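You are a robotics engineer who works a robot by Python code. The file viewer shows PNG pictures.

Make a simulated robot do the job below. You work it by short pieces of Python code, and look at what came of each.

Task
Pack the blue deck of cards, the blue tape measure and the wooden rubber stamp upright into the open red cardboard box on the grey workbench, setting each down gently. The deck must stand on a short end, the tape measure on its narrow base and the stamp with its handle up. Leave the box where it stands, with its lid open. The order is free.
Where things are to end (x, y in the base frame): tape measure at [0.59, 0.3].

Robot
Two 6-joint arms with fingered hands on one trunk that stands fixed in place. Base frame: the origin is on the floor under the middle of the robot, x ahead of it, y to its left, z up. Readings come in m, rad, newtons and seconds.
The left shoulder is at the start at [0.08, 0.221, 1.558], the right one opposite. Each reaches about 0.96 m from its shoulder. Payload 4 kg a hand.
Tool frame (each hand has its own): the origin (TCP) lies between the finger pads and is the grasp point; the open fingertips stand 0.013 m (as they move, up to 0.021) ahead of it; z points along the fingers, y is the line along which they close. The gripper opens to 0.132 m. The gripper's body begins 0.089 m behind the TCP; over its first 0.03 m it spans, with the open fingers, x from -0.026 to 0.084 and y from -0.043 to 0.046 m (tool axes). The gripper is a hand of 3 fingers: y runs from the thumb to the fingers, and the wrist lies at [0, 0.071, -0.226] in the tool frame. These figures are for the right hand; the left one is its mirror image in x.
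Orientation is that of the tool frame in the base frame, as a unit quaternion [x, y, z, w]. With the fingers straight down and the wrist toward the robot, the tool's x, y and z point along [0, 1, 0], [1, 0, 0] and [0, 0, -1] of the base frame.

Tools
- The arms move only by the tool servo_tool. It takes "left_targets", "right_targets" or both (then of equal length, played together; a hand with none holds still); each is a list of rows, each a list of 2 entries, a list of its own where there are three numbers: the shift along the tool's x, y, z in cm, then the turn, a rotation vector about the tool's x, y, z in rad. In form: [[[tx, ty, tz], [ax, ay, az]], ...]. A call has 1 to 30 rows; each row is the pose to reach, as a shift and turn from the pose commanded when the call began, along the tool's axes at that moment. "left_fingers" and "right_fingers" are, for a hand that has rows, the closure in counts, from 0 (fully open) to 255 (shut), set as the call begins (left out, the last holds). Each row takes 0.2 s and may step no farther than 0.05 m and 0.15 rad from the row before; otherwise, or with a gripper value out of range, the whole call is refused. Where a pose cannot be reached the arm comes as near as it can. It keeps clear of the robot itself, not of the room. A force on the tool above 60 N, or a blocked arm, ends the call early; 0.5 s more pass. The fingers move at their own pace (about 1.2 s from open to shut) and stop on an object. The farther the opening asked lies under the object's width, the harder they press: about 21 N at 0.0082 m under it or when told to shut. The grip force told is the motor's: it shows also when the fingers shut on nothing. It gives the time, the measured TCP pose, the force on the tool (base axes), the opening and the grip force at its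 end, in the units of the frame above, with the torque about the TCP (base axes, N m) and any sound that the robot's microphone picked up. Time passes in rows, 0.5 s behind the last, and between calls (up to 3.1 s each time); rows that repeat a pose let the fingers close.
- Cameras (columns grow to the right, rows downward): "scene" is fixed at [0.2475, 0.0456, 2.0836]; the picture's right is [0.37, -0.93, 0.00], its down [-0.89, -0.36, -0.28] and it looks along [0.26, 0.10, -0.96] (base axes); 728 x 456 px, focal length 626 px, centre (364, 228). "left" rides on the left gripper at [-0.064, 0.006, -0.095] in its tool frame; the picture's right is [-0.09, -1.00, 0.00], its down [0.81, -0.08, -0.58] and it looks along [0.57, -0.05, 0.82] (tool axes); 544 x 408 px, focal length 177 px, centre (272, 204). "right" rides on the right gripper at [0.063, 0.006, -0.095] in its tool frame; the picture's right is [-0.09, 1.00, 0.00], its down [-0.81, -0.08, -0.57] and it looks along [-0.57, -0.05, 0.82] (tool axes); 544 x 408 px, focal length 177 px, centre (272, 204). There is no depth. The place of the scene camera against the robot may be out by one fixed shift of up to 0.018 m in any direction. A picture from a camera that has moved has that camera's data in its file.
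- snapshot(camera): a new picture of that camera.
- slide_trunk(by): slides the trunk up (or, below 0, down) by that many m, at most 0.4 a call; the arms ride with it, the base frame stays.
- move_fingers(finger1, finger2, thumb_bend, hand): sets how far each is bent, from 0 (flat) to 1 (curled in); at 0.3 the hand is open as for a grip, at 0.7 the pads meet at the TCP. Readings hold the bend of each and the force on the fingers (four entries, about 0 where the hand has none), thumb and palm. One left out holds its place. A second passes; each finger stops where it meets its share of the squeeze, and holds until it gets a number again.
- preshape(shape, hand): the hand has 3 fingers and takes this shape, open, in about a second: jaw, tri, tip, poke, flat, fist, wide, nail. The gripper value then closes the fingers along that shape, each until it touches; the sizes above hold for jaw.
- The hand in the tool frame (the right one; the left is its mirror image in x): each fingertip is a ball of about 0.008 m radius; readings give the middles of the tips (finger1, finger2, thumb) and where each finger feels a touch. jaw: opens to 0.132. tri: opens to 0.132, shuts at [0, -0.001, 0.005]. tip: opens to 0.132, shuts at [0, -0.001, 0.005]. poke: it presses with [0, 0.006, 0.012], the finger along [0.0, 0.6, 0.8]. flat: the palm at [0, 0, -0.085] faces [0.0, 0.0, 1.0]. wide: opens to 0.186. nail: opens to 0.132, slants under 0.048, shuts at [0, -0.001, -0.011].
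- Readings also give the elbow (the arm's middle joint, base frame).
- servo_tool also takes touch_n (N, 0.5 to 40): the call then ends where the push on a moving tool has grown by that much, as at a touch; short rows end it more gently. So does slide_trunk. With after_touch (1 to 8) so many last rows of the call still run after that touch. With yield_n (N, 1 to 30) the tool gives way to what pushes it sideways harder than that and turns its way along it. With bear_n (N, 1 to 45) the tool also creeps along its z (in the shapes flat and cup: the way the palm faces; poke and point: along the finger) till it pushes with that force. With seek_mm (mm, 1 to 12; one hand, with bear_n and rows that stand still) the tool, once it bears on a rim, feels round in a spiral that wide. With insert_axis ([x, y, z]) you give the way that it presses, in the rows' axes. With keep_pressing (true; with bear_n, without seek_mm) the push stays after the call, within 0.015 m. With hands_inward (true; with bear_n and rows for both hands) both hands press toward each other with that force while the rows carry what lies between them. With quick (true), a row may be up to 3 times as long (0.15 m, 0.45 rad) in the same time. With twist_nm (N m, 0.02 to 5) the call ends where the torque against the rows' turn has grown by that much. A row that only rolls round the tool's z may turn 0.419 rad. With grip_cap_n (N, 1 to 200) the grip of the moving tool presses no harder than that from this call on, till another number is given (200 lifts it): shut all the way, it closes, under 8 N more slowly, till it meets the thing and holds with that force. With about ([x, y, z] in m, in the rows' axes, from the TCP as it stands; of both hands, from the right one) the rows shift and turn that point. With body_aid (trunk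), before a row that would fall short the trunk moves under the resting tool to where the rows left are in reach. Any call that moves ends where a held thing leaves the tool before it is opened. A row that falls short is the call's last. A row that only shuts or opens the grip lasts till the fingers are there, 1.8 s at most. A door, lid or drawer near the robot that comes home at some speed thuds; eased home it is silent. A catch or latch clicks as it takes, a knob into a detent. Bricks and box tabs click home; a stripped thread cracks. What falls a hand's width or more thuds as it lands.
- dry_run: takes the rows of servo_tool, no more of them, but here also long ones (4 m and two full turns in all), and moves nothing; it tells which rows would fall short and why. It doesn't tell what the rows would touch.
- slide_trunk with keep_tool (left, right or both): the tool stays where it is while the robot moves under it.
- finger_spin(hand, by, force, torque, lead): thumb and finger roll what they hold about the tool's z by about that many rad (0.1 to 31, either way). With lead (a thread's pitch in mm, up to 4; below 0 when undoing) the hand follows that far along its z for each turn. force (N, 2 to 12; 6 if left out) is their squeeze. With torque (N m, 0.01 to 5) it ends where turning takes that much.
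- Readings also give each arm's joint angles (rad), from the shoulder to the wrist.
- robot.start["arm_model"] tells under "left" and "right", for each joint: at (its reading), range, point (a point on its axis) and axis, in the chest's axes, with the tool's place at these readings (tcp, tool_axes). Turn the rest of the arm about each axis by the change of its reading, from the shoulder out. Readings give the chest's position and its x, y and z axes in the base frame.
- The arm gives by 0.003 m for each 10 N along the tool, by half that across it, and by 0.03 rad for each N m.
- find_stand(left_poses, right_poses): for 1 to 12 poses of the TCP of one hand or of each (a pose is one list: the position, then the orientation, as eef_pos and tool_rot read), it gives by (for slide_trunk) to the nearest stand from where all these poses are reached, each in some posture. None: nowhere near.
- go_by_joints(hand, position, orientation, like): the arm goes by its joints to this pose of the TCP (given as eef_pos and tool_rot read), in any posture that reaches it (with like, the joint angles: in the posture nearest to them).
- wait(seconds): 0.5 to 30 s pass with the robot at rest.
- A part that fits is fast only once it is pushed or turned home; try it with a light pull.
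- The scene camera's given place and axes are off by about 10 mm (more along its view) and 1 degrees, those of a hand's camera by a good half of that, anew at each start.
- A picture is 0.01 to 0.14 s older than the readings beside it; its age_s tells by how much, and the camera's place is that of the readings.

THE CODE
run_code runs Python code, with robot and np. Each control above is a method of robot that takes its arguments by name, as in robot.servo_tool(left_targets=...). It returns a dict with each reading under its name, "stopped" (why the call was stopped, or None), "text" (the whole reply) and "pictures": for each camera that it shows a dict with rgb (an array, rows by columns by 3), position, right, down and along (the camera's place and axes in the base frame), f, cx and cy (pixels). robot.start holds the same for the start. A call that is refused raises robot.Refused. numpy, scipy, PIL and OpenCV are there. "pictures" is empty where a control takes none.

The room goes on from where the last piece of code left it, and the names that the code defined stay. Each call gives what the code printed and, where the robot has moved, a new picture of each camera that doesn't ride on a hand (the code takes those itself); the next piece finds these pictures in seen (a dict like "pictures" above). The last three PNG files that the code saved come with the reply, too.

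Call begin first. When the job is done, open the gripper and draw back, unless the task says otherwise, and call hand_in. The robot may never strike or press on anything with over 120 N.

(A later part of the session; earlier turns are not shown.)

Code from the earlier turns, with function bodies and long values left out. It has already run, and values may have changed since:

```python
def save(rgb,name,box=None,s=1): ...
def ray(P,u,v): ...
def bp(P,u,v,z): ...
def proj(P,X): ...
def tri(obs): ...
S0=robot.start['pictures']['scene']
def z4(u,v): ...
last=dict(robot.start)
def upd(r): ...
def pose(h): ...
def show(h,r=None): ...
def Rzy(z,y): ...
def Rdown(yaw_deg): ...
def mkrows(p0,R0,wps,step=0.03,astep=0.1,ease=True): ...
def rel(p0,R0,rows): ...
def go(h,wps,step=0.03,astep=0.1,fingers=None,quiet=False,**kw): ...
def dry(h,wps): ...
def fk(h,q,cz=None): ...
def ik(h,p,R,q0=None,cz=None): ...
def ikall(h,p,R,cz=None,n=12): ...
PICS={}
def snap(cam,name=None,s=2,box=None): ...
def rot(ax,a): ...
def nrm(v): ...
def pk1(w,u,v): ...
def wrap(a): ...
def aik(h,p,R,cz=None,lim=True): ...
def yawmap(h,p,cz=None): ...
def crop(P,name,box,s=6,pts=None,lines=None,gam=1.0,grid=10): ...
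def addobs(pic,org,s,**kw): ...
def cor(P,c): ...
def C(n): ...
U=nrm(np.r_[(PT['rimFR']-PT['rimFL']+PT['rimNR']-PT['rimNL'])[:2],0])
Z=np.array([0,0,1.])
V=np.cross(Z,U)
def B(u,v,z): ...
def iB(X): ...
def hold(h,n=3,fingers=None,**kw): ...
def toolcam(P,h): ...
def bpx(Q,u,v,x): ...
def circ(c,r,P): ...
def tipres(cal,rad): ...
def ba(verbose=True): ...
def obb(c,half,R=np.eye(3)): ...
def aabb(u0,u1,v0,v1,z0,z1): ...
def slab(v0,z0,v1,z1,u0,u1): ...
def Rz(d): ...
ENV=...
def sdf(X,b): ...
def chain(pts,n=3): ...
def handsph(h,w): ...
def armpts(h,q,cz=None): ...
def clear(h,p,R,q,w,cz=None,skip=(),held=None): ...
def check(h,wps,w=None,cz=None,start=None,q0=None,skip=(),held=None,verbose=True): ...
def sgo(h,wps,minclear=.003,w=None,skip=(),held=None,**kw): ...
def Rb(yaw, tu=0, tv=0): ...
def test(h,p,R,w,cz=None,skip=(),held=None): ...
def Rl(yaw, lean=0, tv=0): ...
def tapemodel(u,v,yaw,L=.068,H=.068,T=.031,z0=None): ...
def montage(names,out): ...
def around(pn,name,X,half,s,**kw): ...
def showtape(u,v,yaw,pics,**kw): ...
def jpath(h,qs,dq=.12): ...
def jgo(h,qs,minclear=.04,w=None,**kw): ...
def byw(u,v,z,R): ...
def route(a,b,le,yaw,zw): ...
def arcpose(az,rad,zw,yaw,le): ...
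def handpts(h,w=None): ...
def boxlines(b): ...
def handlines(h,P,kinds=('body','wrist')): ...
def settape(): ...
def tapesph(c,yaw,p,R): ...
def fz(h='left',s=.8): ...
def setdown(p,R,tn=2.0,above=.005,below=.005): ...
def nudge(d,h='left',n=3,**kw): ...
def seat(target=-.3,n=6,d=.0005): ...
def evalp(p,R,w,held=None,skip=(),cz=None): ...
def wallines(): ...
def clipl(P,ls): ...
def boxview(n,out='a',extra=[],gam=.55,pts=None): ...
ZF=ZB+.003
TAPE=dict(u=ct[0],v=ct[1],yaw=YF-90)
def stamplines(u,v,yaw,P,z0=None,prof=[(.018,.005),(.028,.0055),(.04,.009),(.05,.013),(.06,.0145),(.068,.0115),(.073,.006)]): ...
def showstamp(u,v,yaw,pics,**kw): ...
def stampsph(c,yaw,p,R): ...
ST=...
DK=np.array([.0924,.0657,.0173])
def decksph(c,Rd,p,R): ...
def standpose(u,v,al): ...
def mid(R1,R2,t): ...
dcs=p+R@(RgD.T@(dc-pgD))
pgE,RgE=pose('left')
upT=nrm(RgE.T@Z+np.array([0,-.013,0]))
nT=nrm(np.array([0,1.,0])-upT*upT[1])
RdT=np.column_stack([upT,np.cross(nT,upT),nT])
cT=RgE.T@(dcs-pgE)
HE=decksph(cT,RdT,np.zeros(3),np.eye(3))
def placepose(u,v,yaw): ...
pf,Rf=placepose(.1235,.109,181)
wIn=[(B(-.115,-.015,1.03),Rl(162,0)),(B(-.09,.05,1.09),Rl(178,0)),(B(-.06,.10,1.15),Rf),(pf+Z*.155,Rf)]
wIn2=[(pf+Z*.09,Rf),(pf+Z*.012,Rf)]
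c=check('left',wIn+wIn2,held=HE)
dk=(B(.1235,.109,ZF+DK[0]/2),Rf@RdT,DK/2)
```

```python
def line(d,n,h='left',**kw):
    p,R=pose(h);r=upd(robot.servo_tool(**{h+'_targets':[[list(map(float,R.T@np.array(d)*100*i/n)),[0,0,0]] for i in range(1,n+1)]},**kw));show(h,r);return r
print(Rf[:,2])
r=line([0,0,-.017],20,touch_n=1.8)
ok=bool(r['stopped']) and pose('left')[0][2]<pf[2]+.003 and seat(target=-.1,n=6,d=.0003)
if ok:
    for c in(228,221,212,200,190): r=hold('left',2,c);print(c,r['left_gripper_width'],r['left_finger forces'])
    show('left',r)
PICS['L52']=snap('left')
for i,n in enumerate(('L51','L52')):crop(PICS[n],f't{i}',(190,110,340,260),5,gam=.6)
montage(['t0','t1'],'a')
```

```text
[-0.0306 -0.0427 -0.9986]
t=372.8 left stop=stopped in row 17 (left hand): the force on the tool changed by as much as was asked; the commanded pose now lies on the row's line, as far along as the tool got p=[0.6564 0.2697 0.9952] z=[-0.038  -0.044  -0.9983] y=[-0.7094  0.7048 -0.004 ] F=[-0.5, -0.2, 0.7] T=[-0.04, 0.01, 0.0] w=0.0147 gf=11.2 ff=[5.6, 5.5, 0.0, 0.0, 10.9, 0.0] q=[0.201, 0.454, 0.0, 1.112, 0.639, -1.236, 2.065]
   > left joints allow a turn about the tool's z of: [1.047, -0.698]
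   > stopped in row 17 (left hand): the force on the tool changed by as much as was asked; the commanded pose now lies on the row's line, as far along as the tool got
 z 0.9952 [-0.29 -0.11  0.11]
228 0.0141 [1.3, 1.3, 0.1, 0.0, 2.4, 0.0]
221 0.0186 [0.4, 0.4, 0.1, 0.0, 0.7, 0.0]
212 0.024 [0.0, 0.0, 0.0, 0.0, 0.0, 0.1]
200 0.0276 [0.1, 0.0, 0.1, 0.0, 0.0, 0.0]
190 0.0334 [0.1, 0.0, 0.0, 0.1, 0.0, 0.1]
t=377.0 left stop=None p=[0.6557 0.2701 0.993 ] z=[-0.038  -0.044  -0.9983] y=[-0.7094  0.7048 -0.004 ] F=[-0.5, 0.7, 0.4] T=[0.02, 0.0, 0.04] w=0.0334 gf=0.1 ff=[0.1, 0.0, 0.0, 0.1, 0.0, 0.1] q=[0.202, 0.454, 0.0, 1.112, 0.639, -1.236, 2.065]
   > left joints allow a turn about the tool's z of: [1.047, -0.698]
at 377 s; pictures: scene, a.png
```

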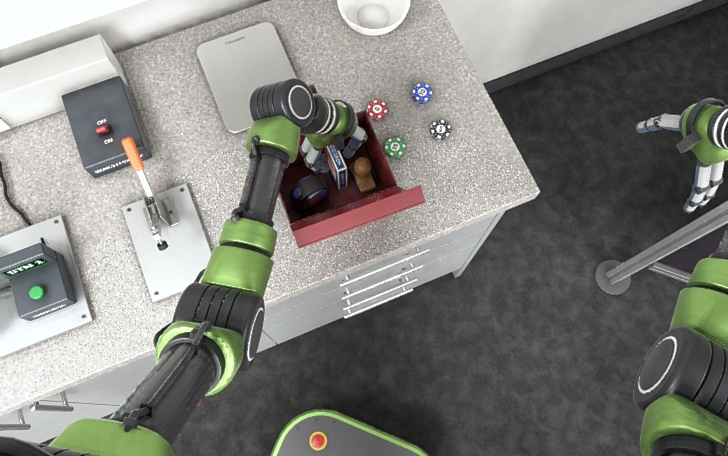

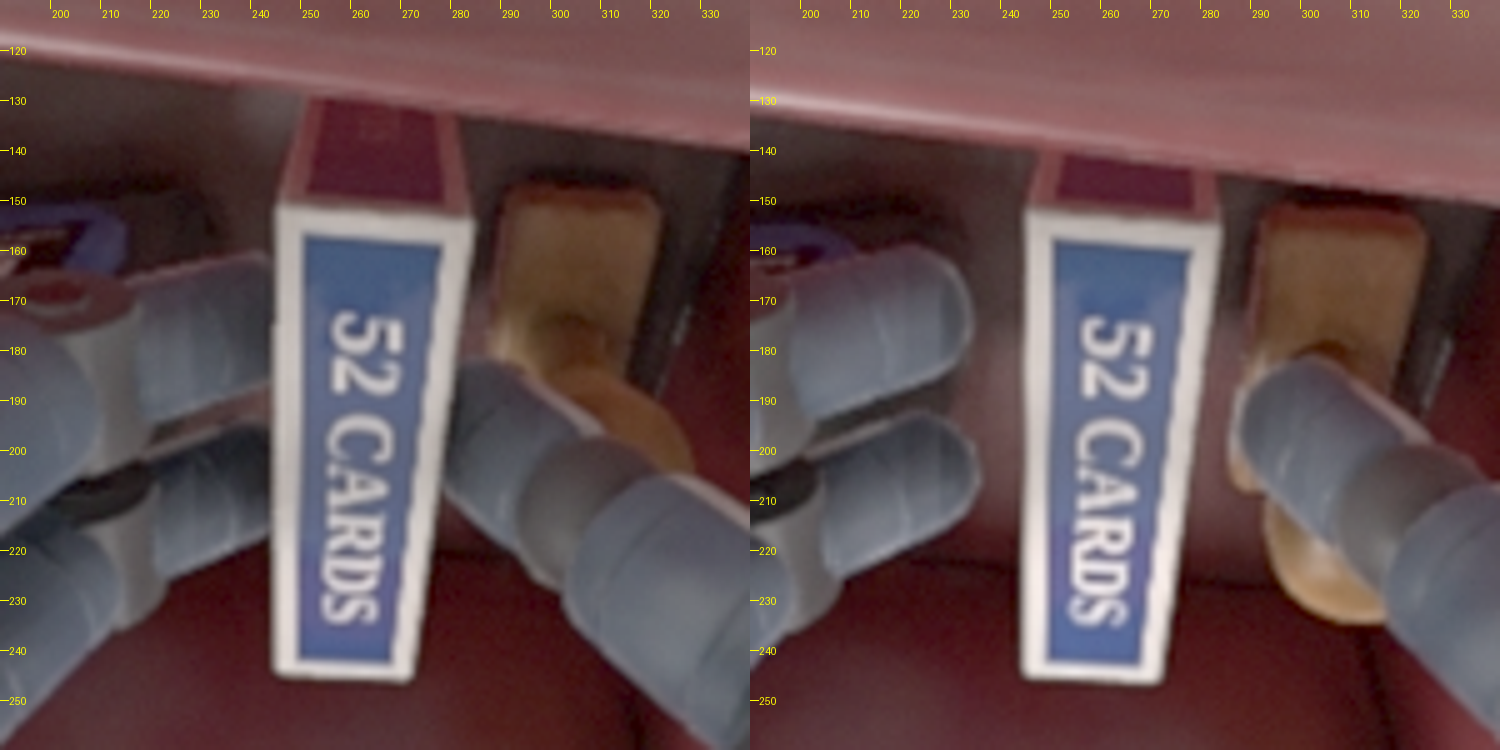

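```python
p,R=pose('left');dcf=p+R@cT;dcf[2]=ZF+DK[0]/2;ENV['deck']=(dcf,Rf@RdT,DK/2)
line([0,0,.04],10);line([0,0,.08],6)
r=hold('left',3,0,grip_cap_n=200)
PICS['L53']=snap('left','L53')
ex=stamplines(ST['u'],ST['v'],92,C('L53'),z0=ZF)+tapemodel(TAPE['u'],TAPE['v'],TAPE['yaw'],.069,.067,.03,ZF)+boxlines(ENV['deck'])
crop(C('L53'),'a',(150,70,370,230),6,lines=ex,gam=.55)
print('tape model centre',B(TAPE['u'],TAPE['v'],0),'deck',dcf,'stamp',B(ST['u'],ST['v'],0))
```

```text
t=379.5 left stop=None p=[0.6564 0.2687 1.034 ] z=[-0.038  -0.044  -0.9983] y=[-0.7094  0.7048 -0.004 ] F=[-0.8, -0.6, -0.5] T=[0.04, 0.02, -0.01] w=0.0334 gf=0.1 ff=[0.0, 0.0, 0.0, 0.1, 0.0, 0.0] q=[0.201, 0.447, 0.0, 1.239, 0.618, -1.332, 2.138]
   > left joints allow a turn about the tool's z of: [1.571, -0.698]
t=381.1 left stop=None p=[0.6547 0.2686 1.1139] z=[-0.0362 -0.0432 -0.9984] y=[-0.7094  0.7048 -0.0048] F=[-0.4, 0.5, -0.4] T=[0.04, -0.02, 0.02] w=0.0334 gf=0.1 ff=[0.0, 0.0, 0.0, 0.1, 0.0, 0.0] q=[0.201, 0.469, 0.0, 1.436, 0.599, -1.513, 2.265]
   > left joints allow a turn about the tool's z of: [0.873, -0.698]
tape model centre [0.5881 0.2976 0.    ] deck [0.6555 0.2697 0.9602] stamp [0.6687 0.2183 0.    ]
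at 383 s; pictures: scene, L53.png, a.png
```

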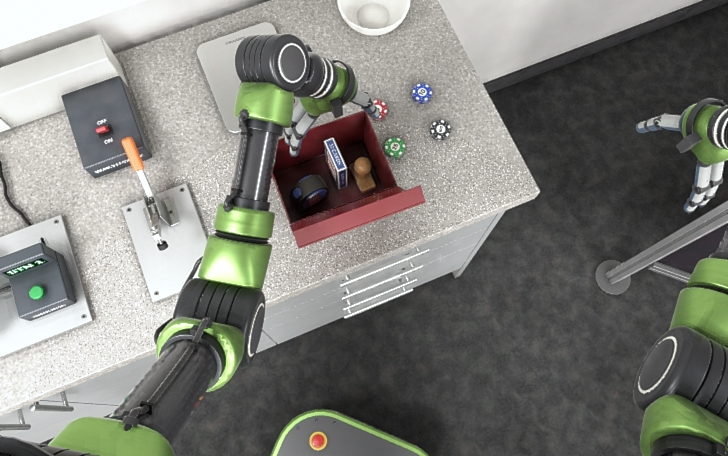

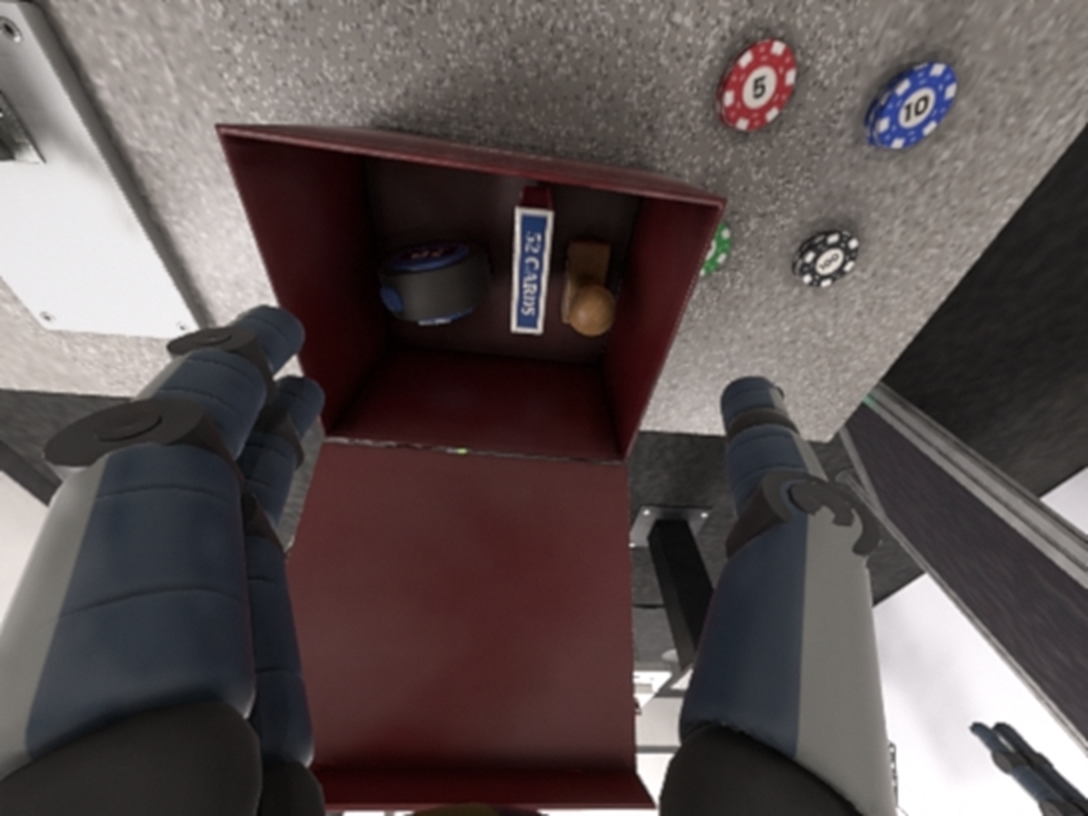

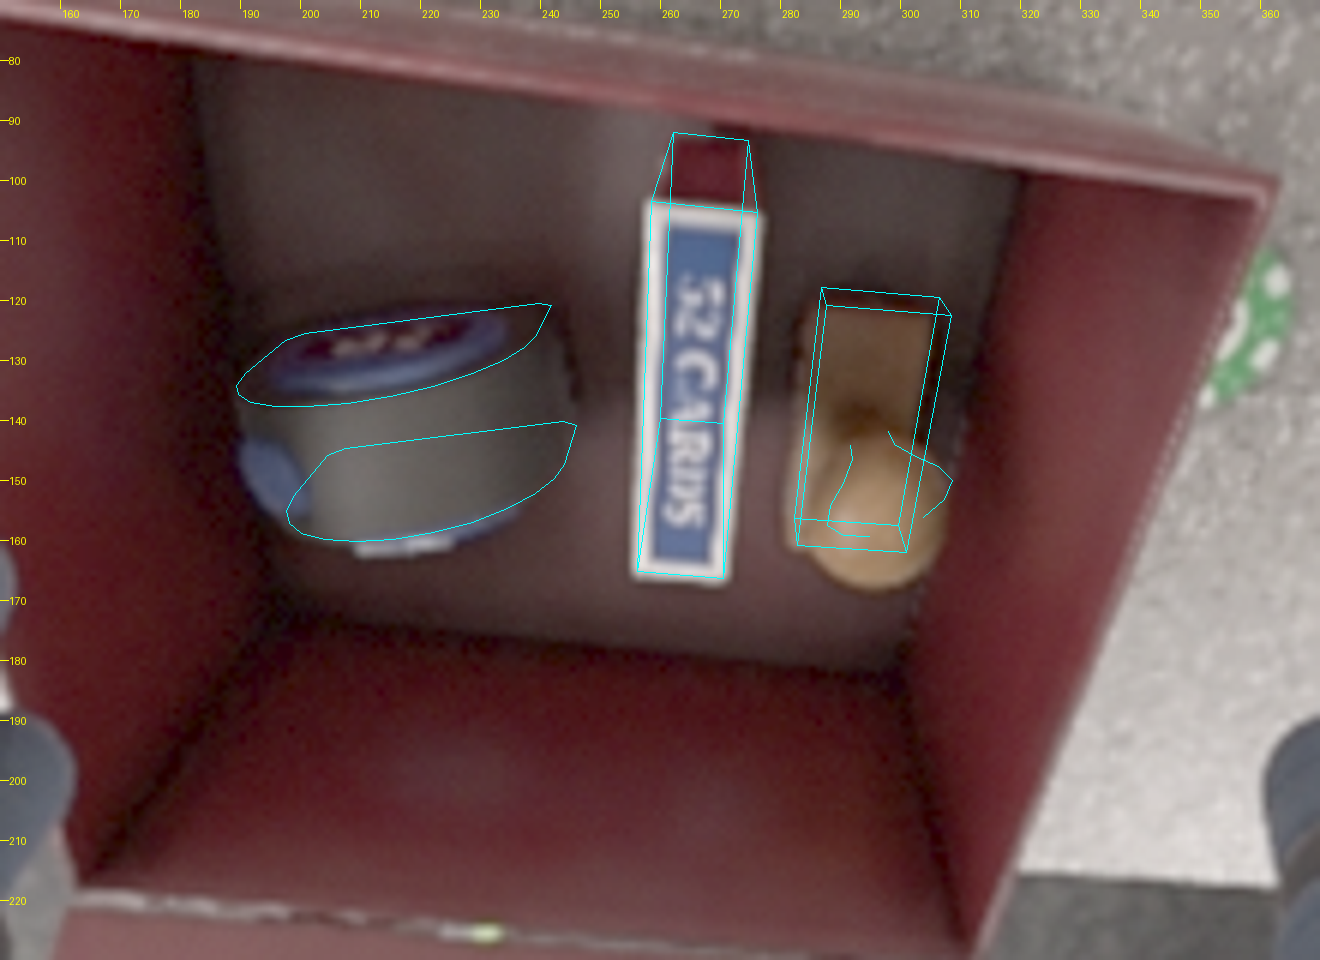

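```python
sgo('left',[(B(.05,.11,1.15),Rb(185)),(B(-.12,.08,1.15),Rb(198)),(B(-.25,.06,1.14),Rb(222))],minclear=.03,step=.02)
r=upd(robot.wait(seconds=4));show('left',r);show('right')
PICS['S9']=snap('scene')
save(np.hstack([S0['rgb'][0:310,190:550],PICS['S9']['rgb'][0:310,190:550]]),'a.png',s=2.5)
crop(C('S9'),'b',(250,100,440,255),6,gam=.65,lines=tapemodel(*iB([.59,.3,0])[:2],TAPE['yaw'],.069,.067,.03,ZF))
```

```text
[0.05 0.11 1.15] mg 0.37 jump 0.03 q [ 0.31  0.38  1.68  0.58 -1.64  2.29] | wR:67(fing) flap:72(arm) wL:75(fing) wF:76(fing)
  [-0.12  0.08  1.15] mg 0.24 jump 0.02 q [ 0.64  0.15  2.01  0.63 -1.77  2.27] | wL:99(fing) flap:105(arm) wF:107(fing) lid:113(arm)
  [-0.25  0.06  1.14] mg 0.24 jump 0.02 q [ 0.95  0.03  2.12  0.59 -1.71  2.35] | clamp:107(fing) wL:115(fing) wF:127(fing) station:137(fing)
t=387.6 left stop=None p=[0.3597 0.5068 1.1413] z=[ 0.0042 -0.0016 -1.    ] y=[-0.9975  0.0706 -0.0043] F=[0.6, -0.4, -0.7] T=[0.02, 0.02, 0.0] w=0.1306 gf=0.1 ff=[0.0, 0.0, 0.0, 0.0, 0.0, 0.0] q=[0.955, 0.033, 0.0, 2.129, 0.595, -1.717, 2.34]
   > left joints allow a turn about the tool's z of: [0.524, -0.698]
t=391.6 left stop=None p=[0.3598 0.5066 1.1414] z=[ 0.0014 -0.0015 -1.    ] y=[-0.9974  0.0721 -0.0015] F=[0.1, 0.7, 0.0] T=[-0.03, 0.01, -0.03] w=0.1306 gf=0.1 ff=[0.0, 0.1, 0.0, 0.1, 0.0, 0.0] q=[0.955, 0.033, 0.0, 2.129, 0.593, -1.719, 2.339]
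t=391.6 right stop=None p=[ 0.7921 -0.2597  1.1385] z=[ 0.0026  0.0012 -1.    ] y=[-0.6508 -0.7592 -0.0026] F=[-0.5, 0.2, -0.3] T=[-0.01, 0.03, 0.02] w=0.1319 gf=0.1 ff=[0.0, 0.0, 0.0, 0.0, 0.0, 0.0] q=[0.141, 0.937, 0.0, 0.67, 0.613, -1.243, 2.047]
at 392 s; pictures: scene, a.png, b.png
```

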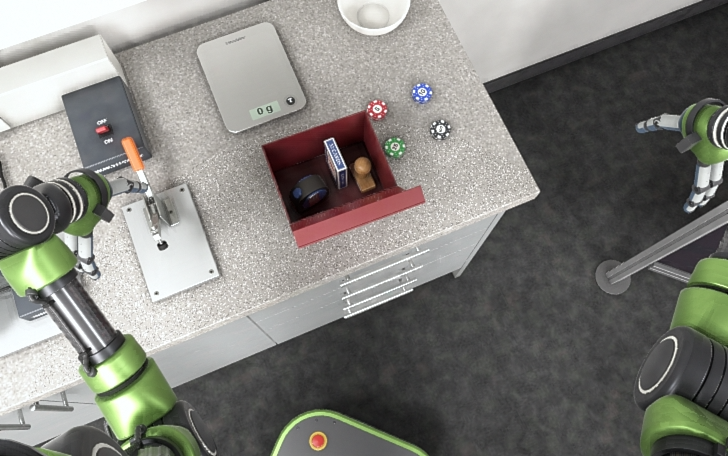

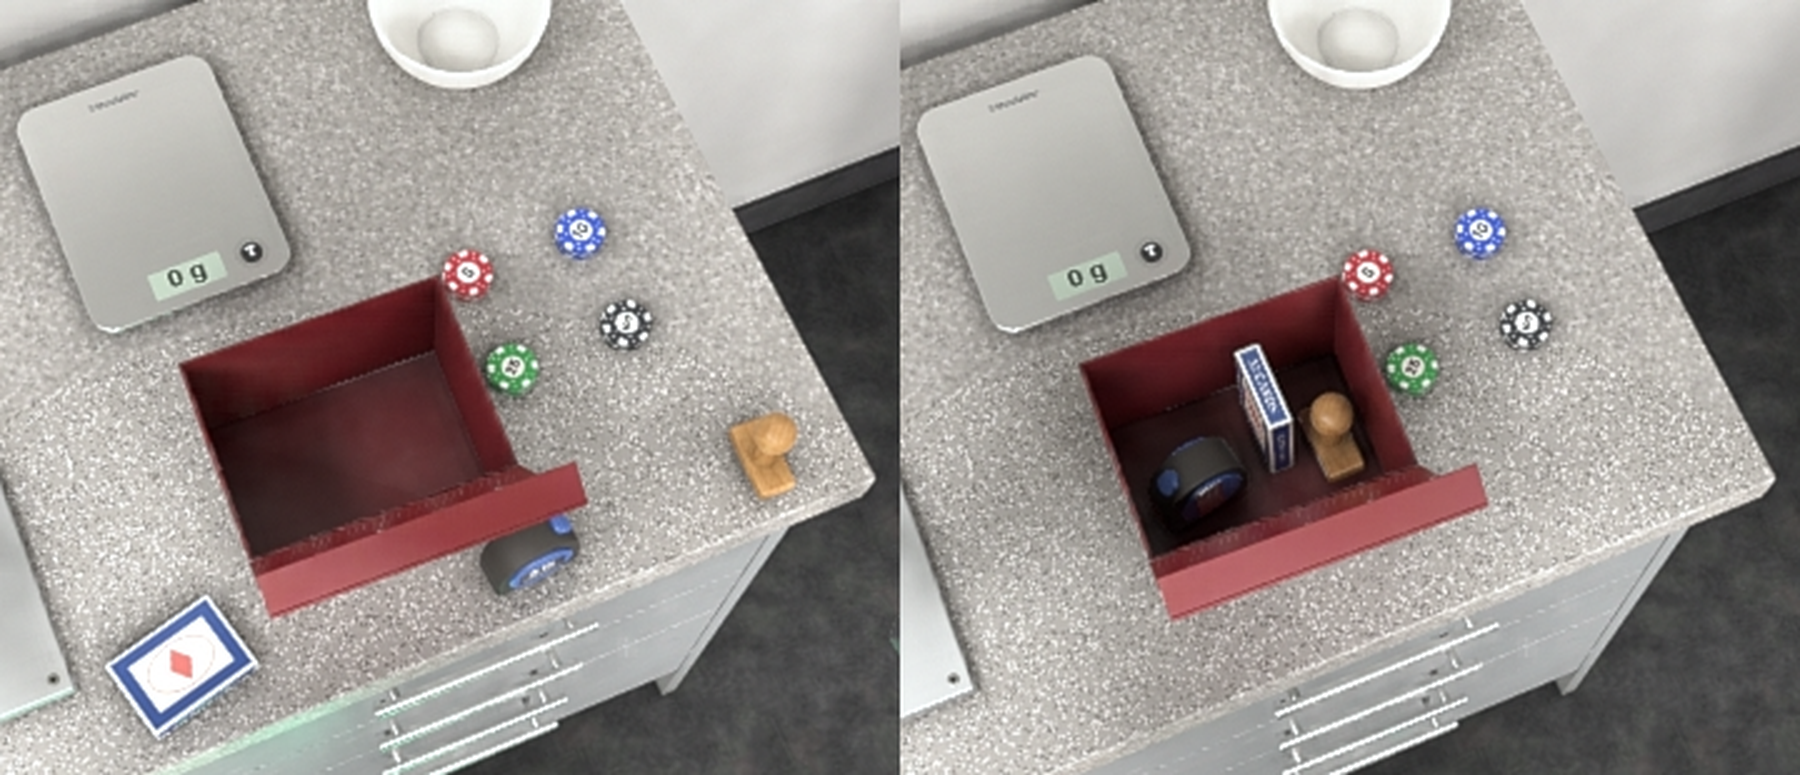

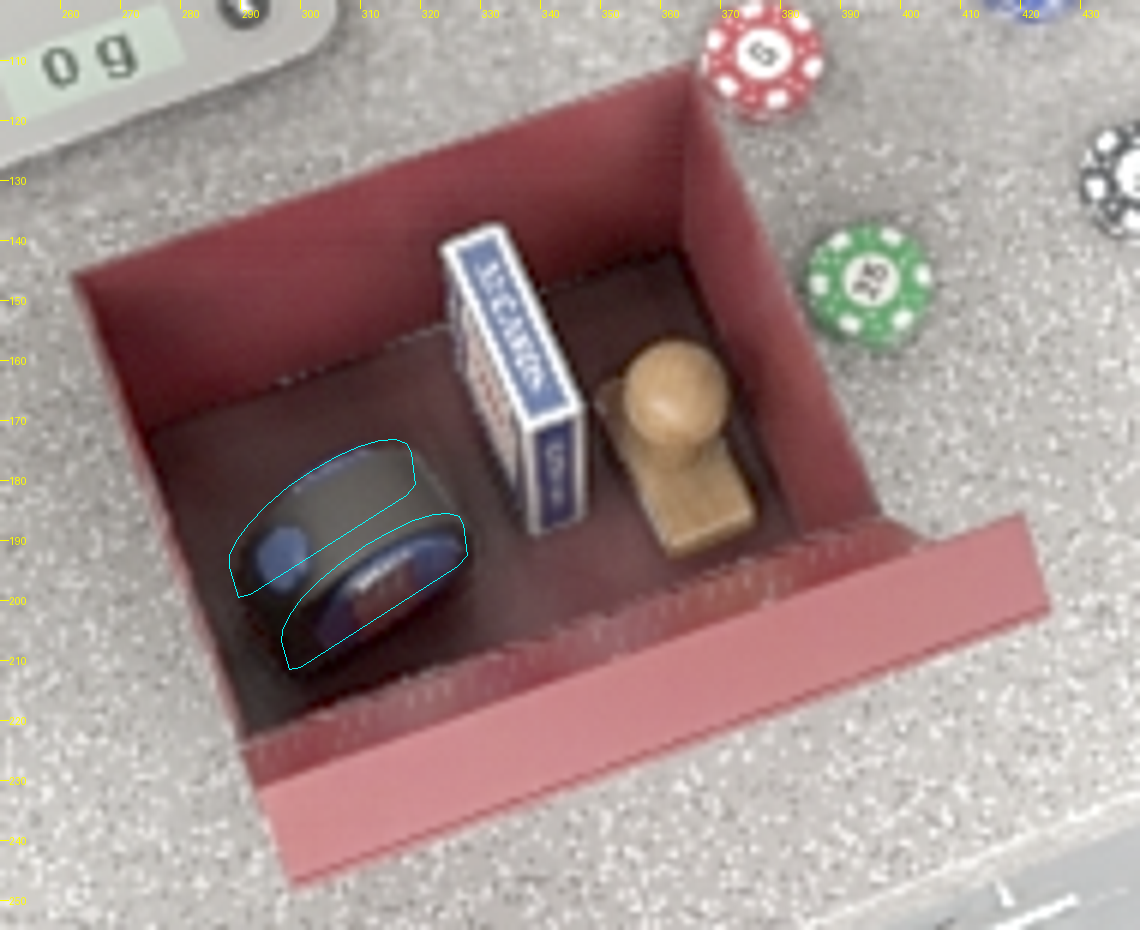

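Request:
hand_in()

```text
Handed in.
```

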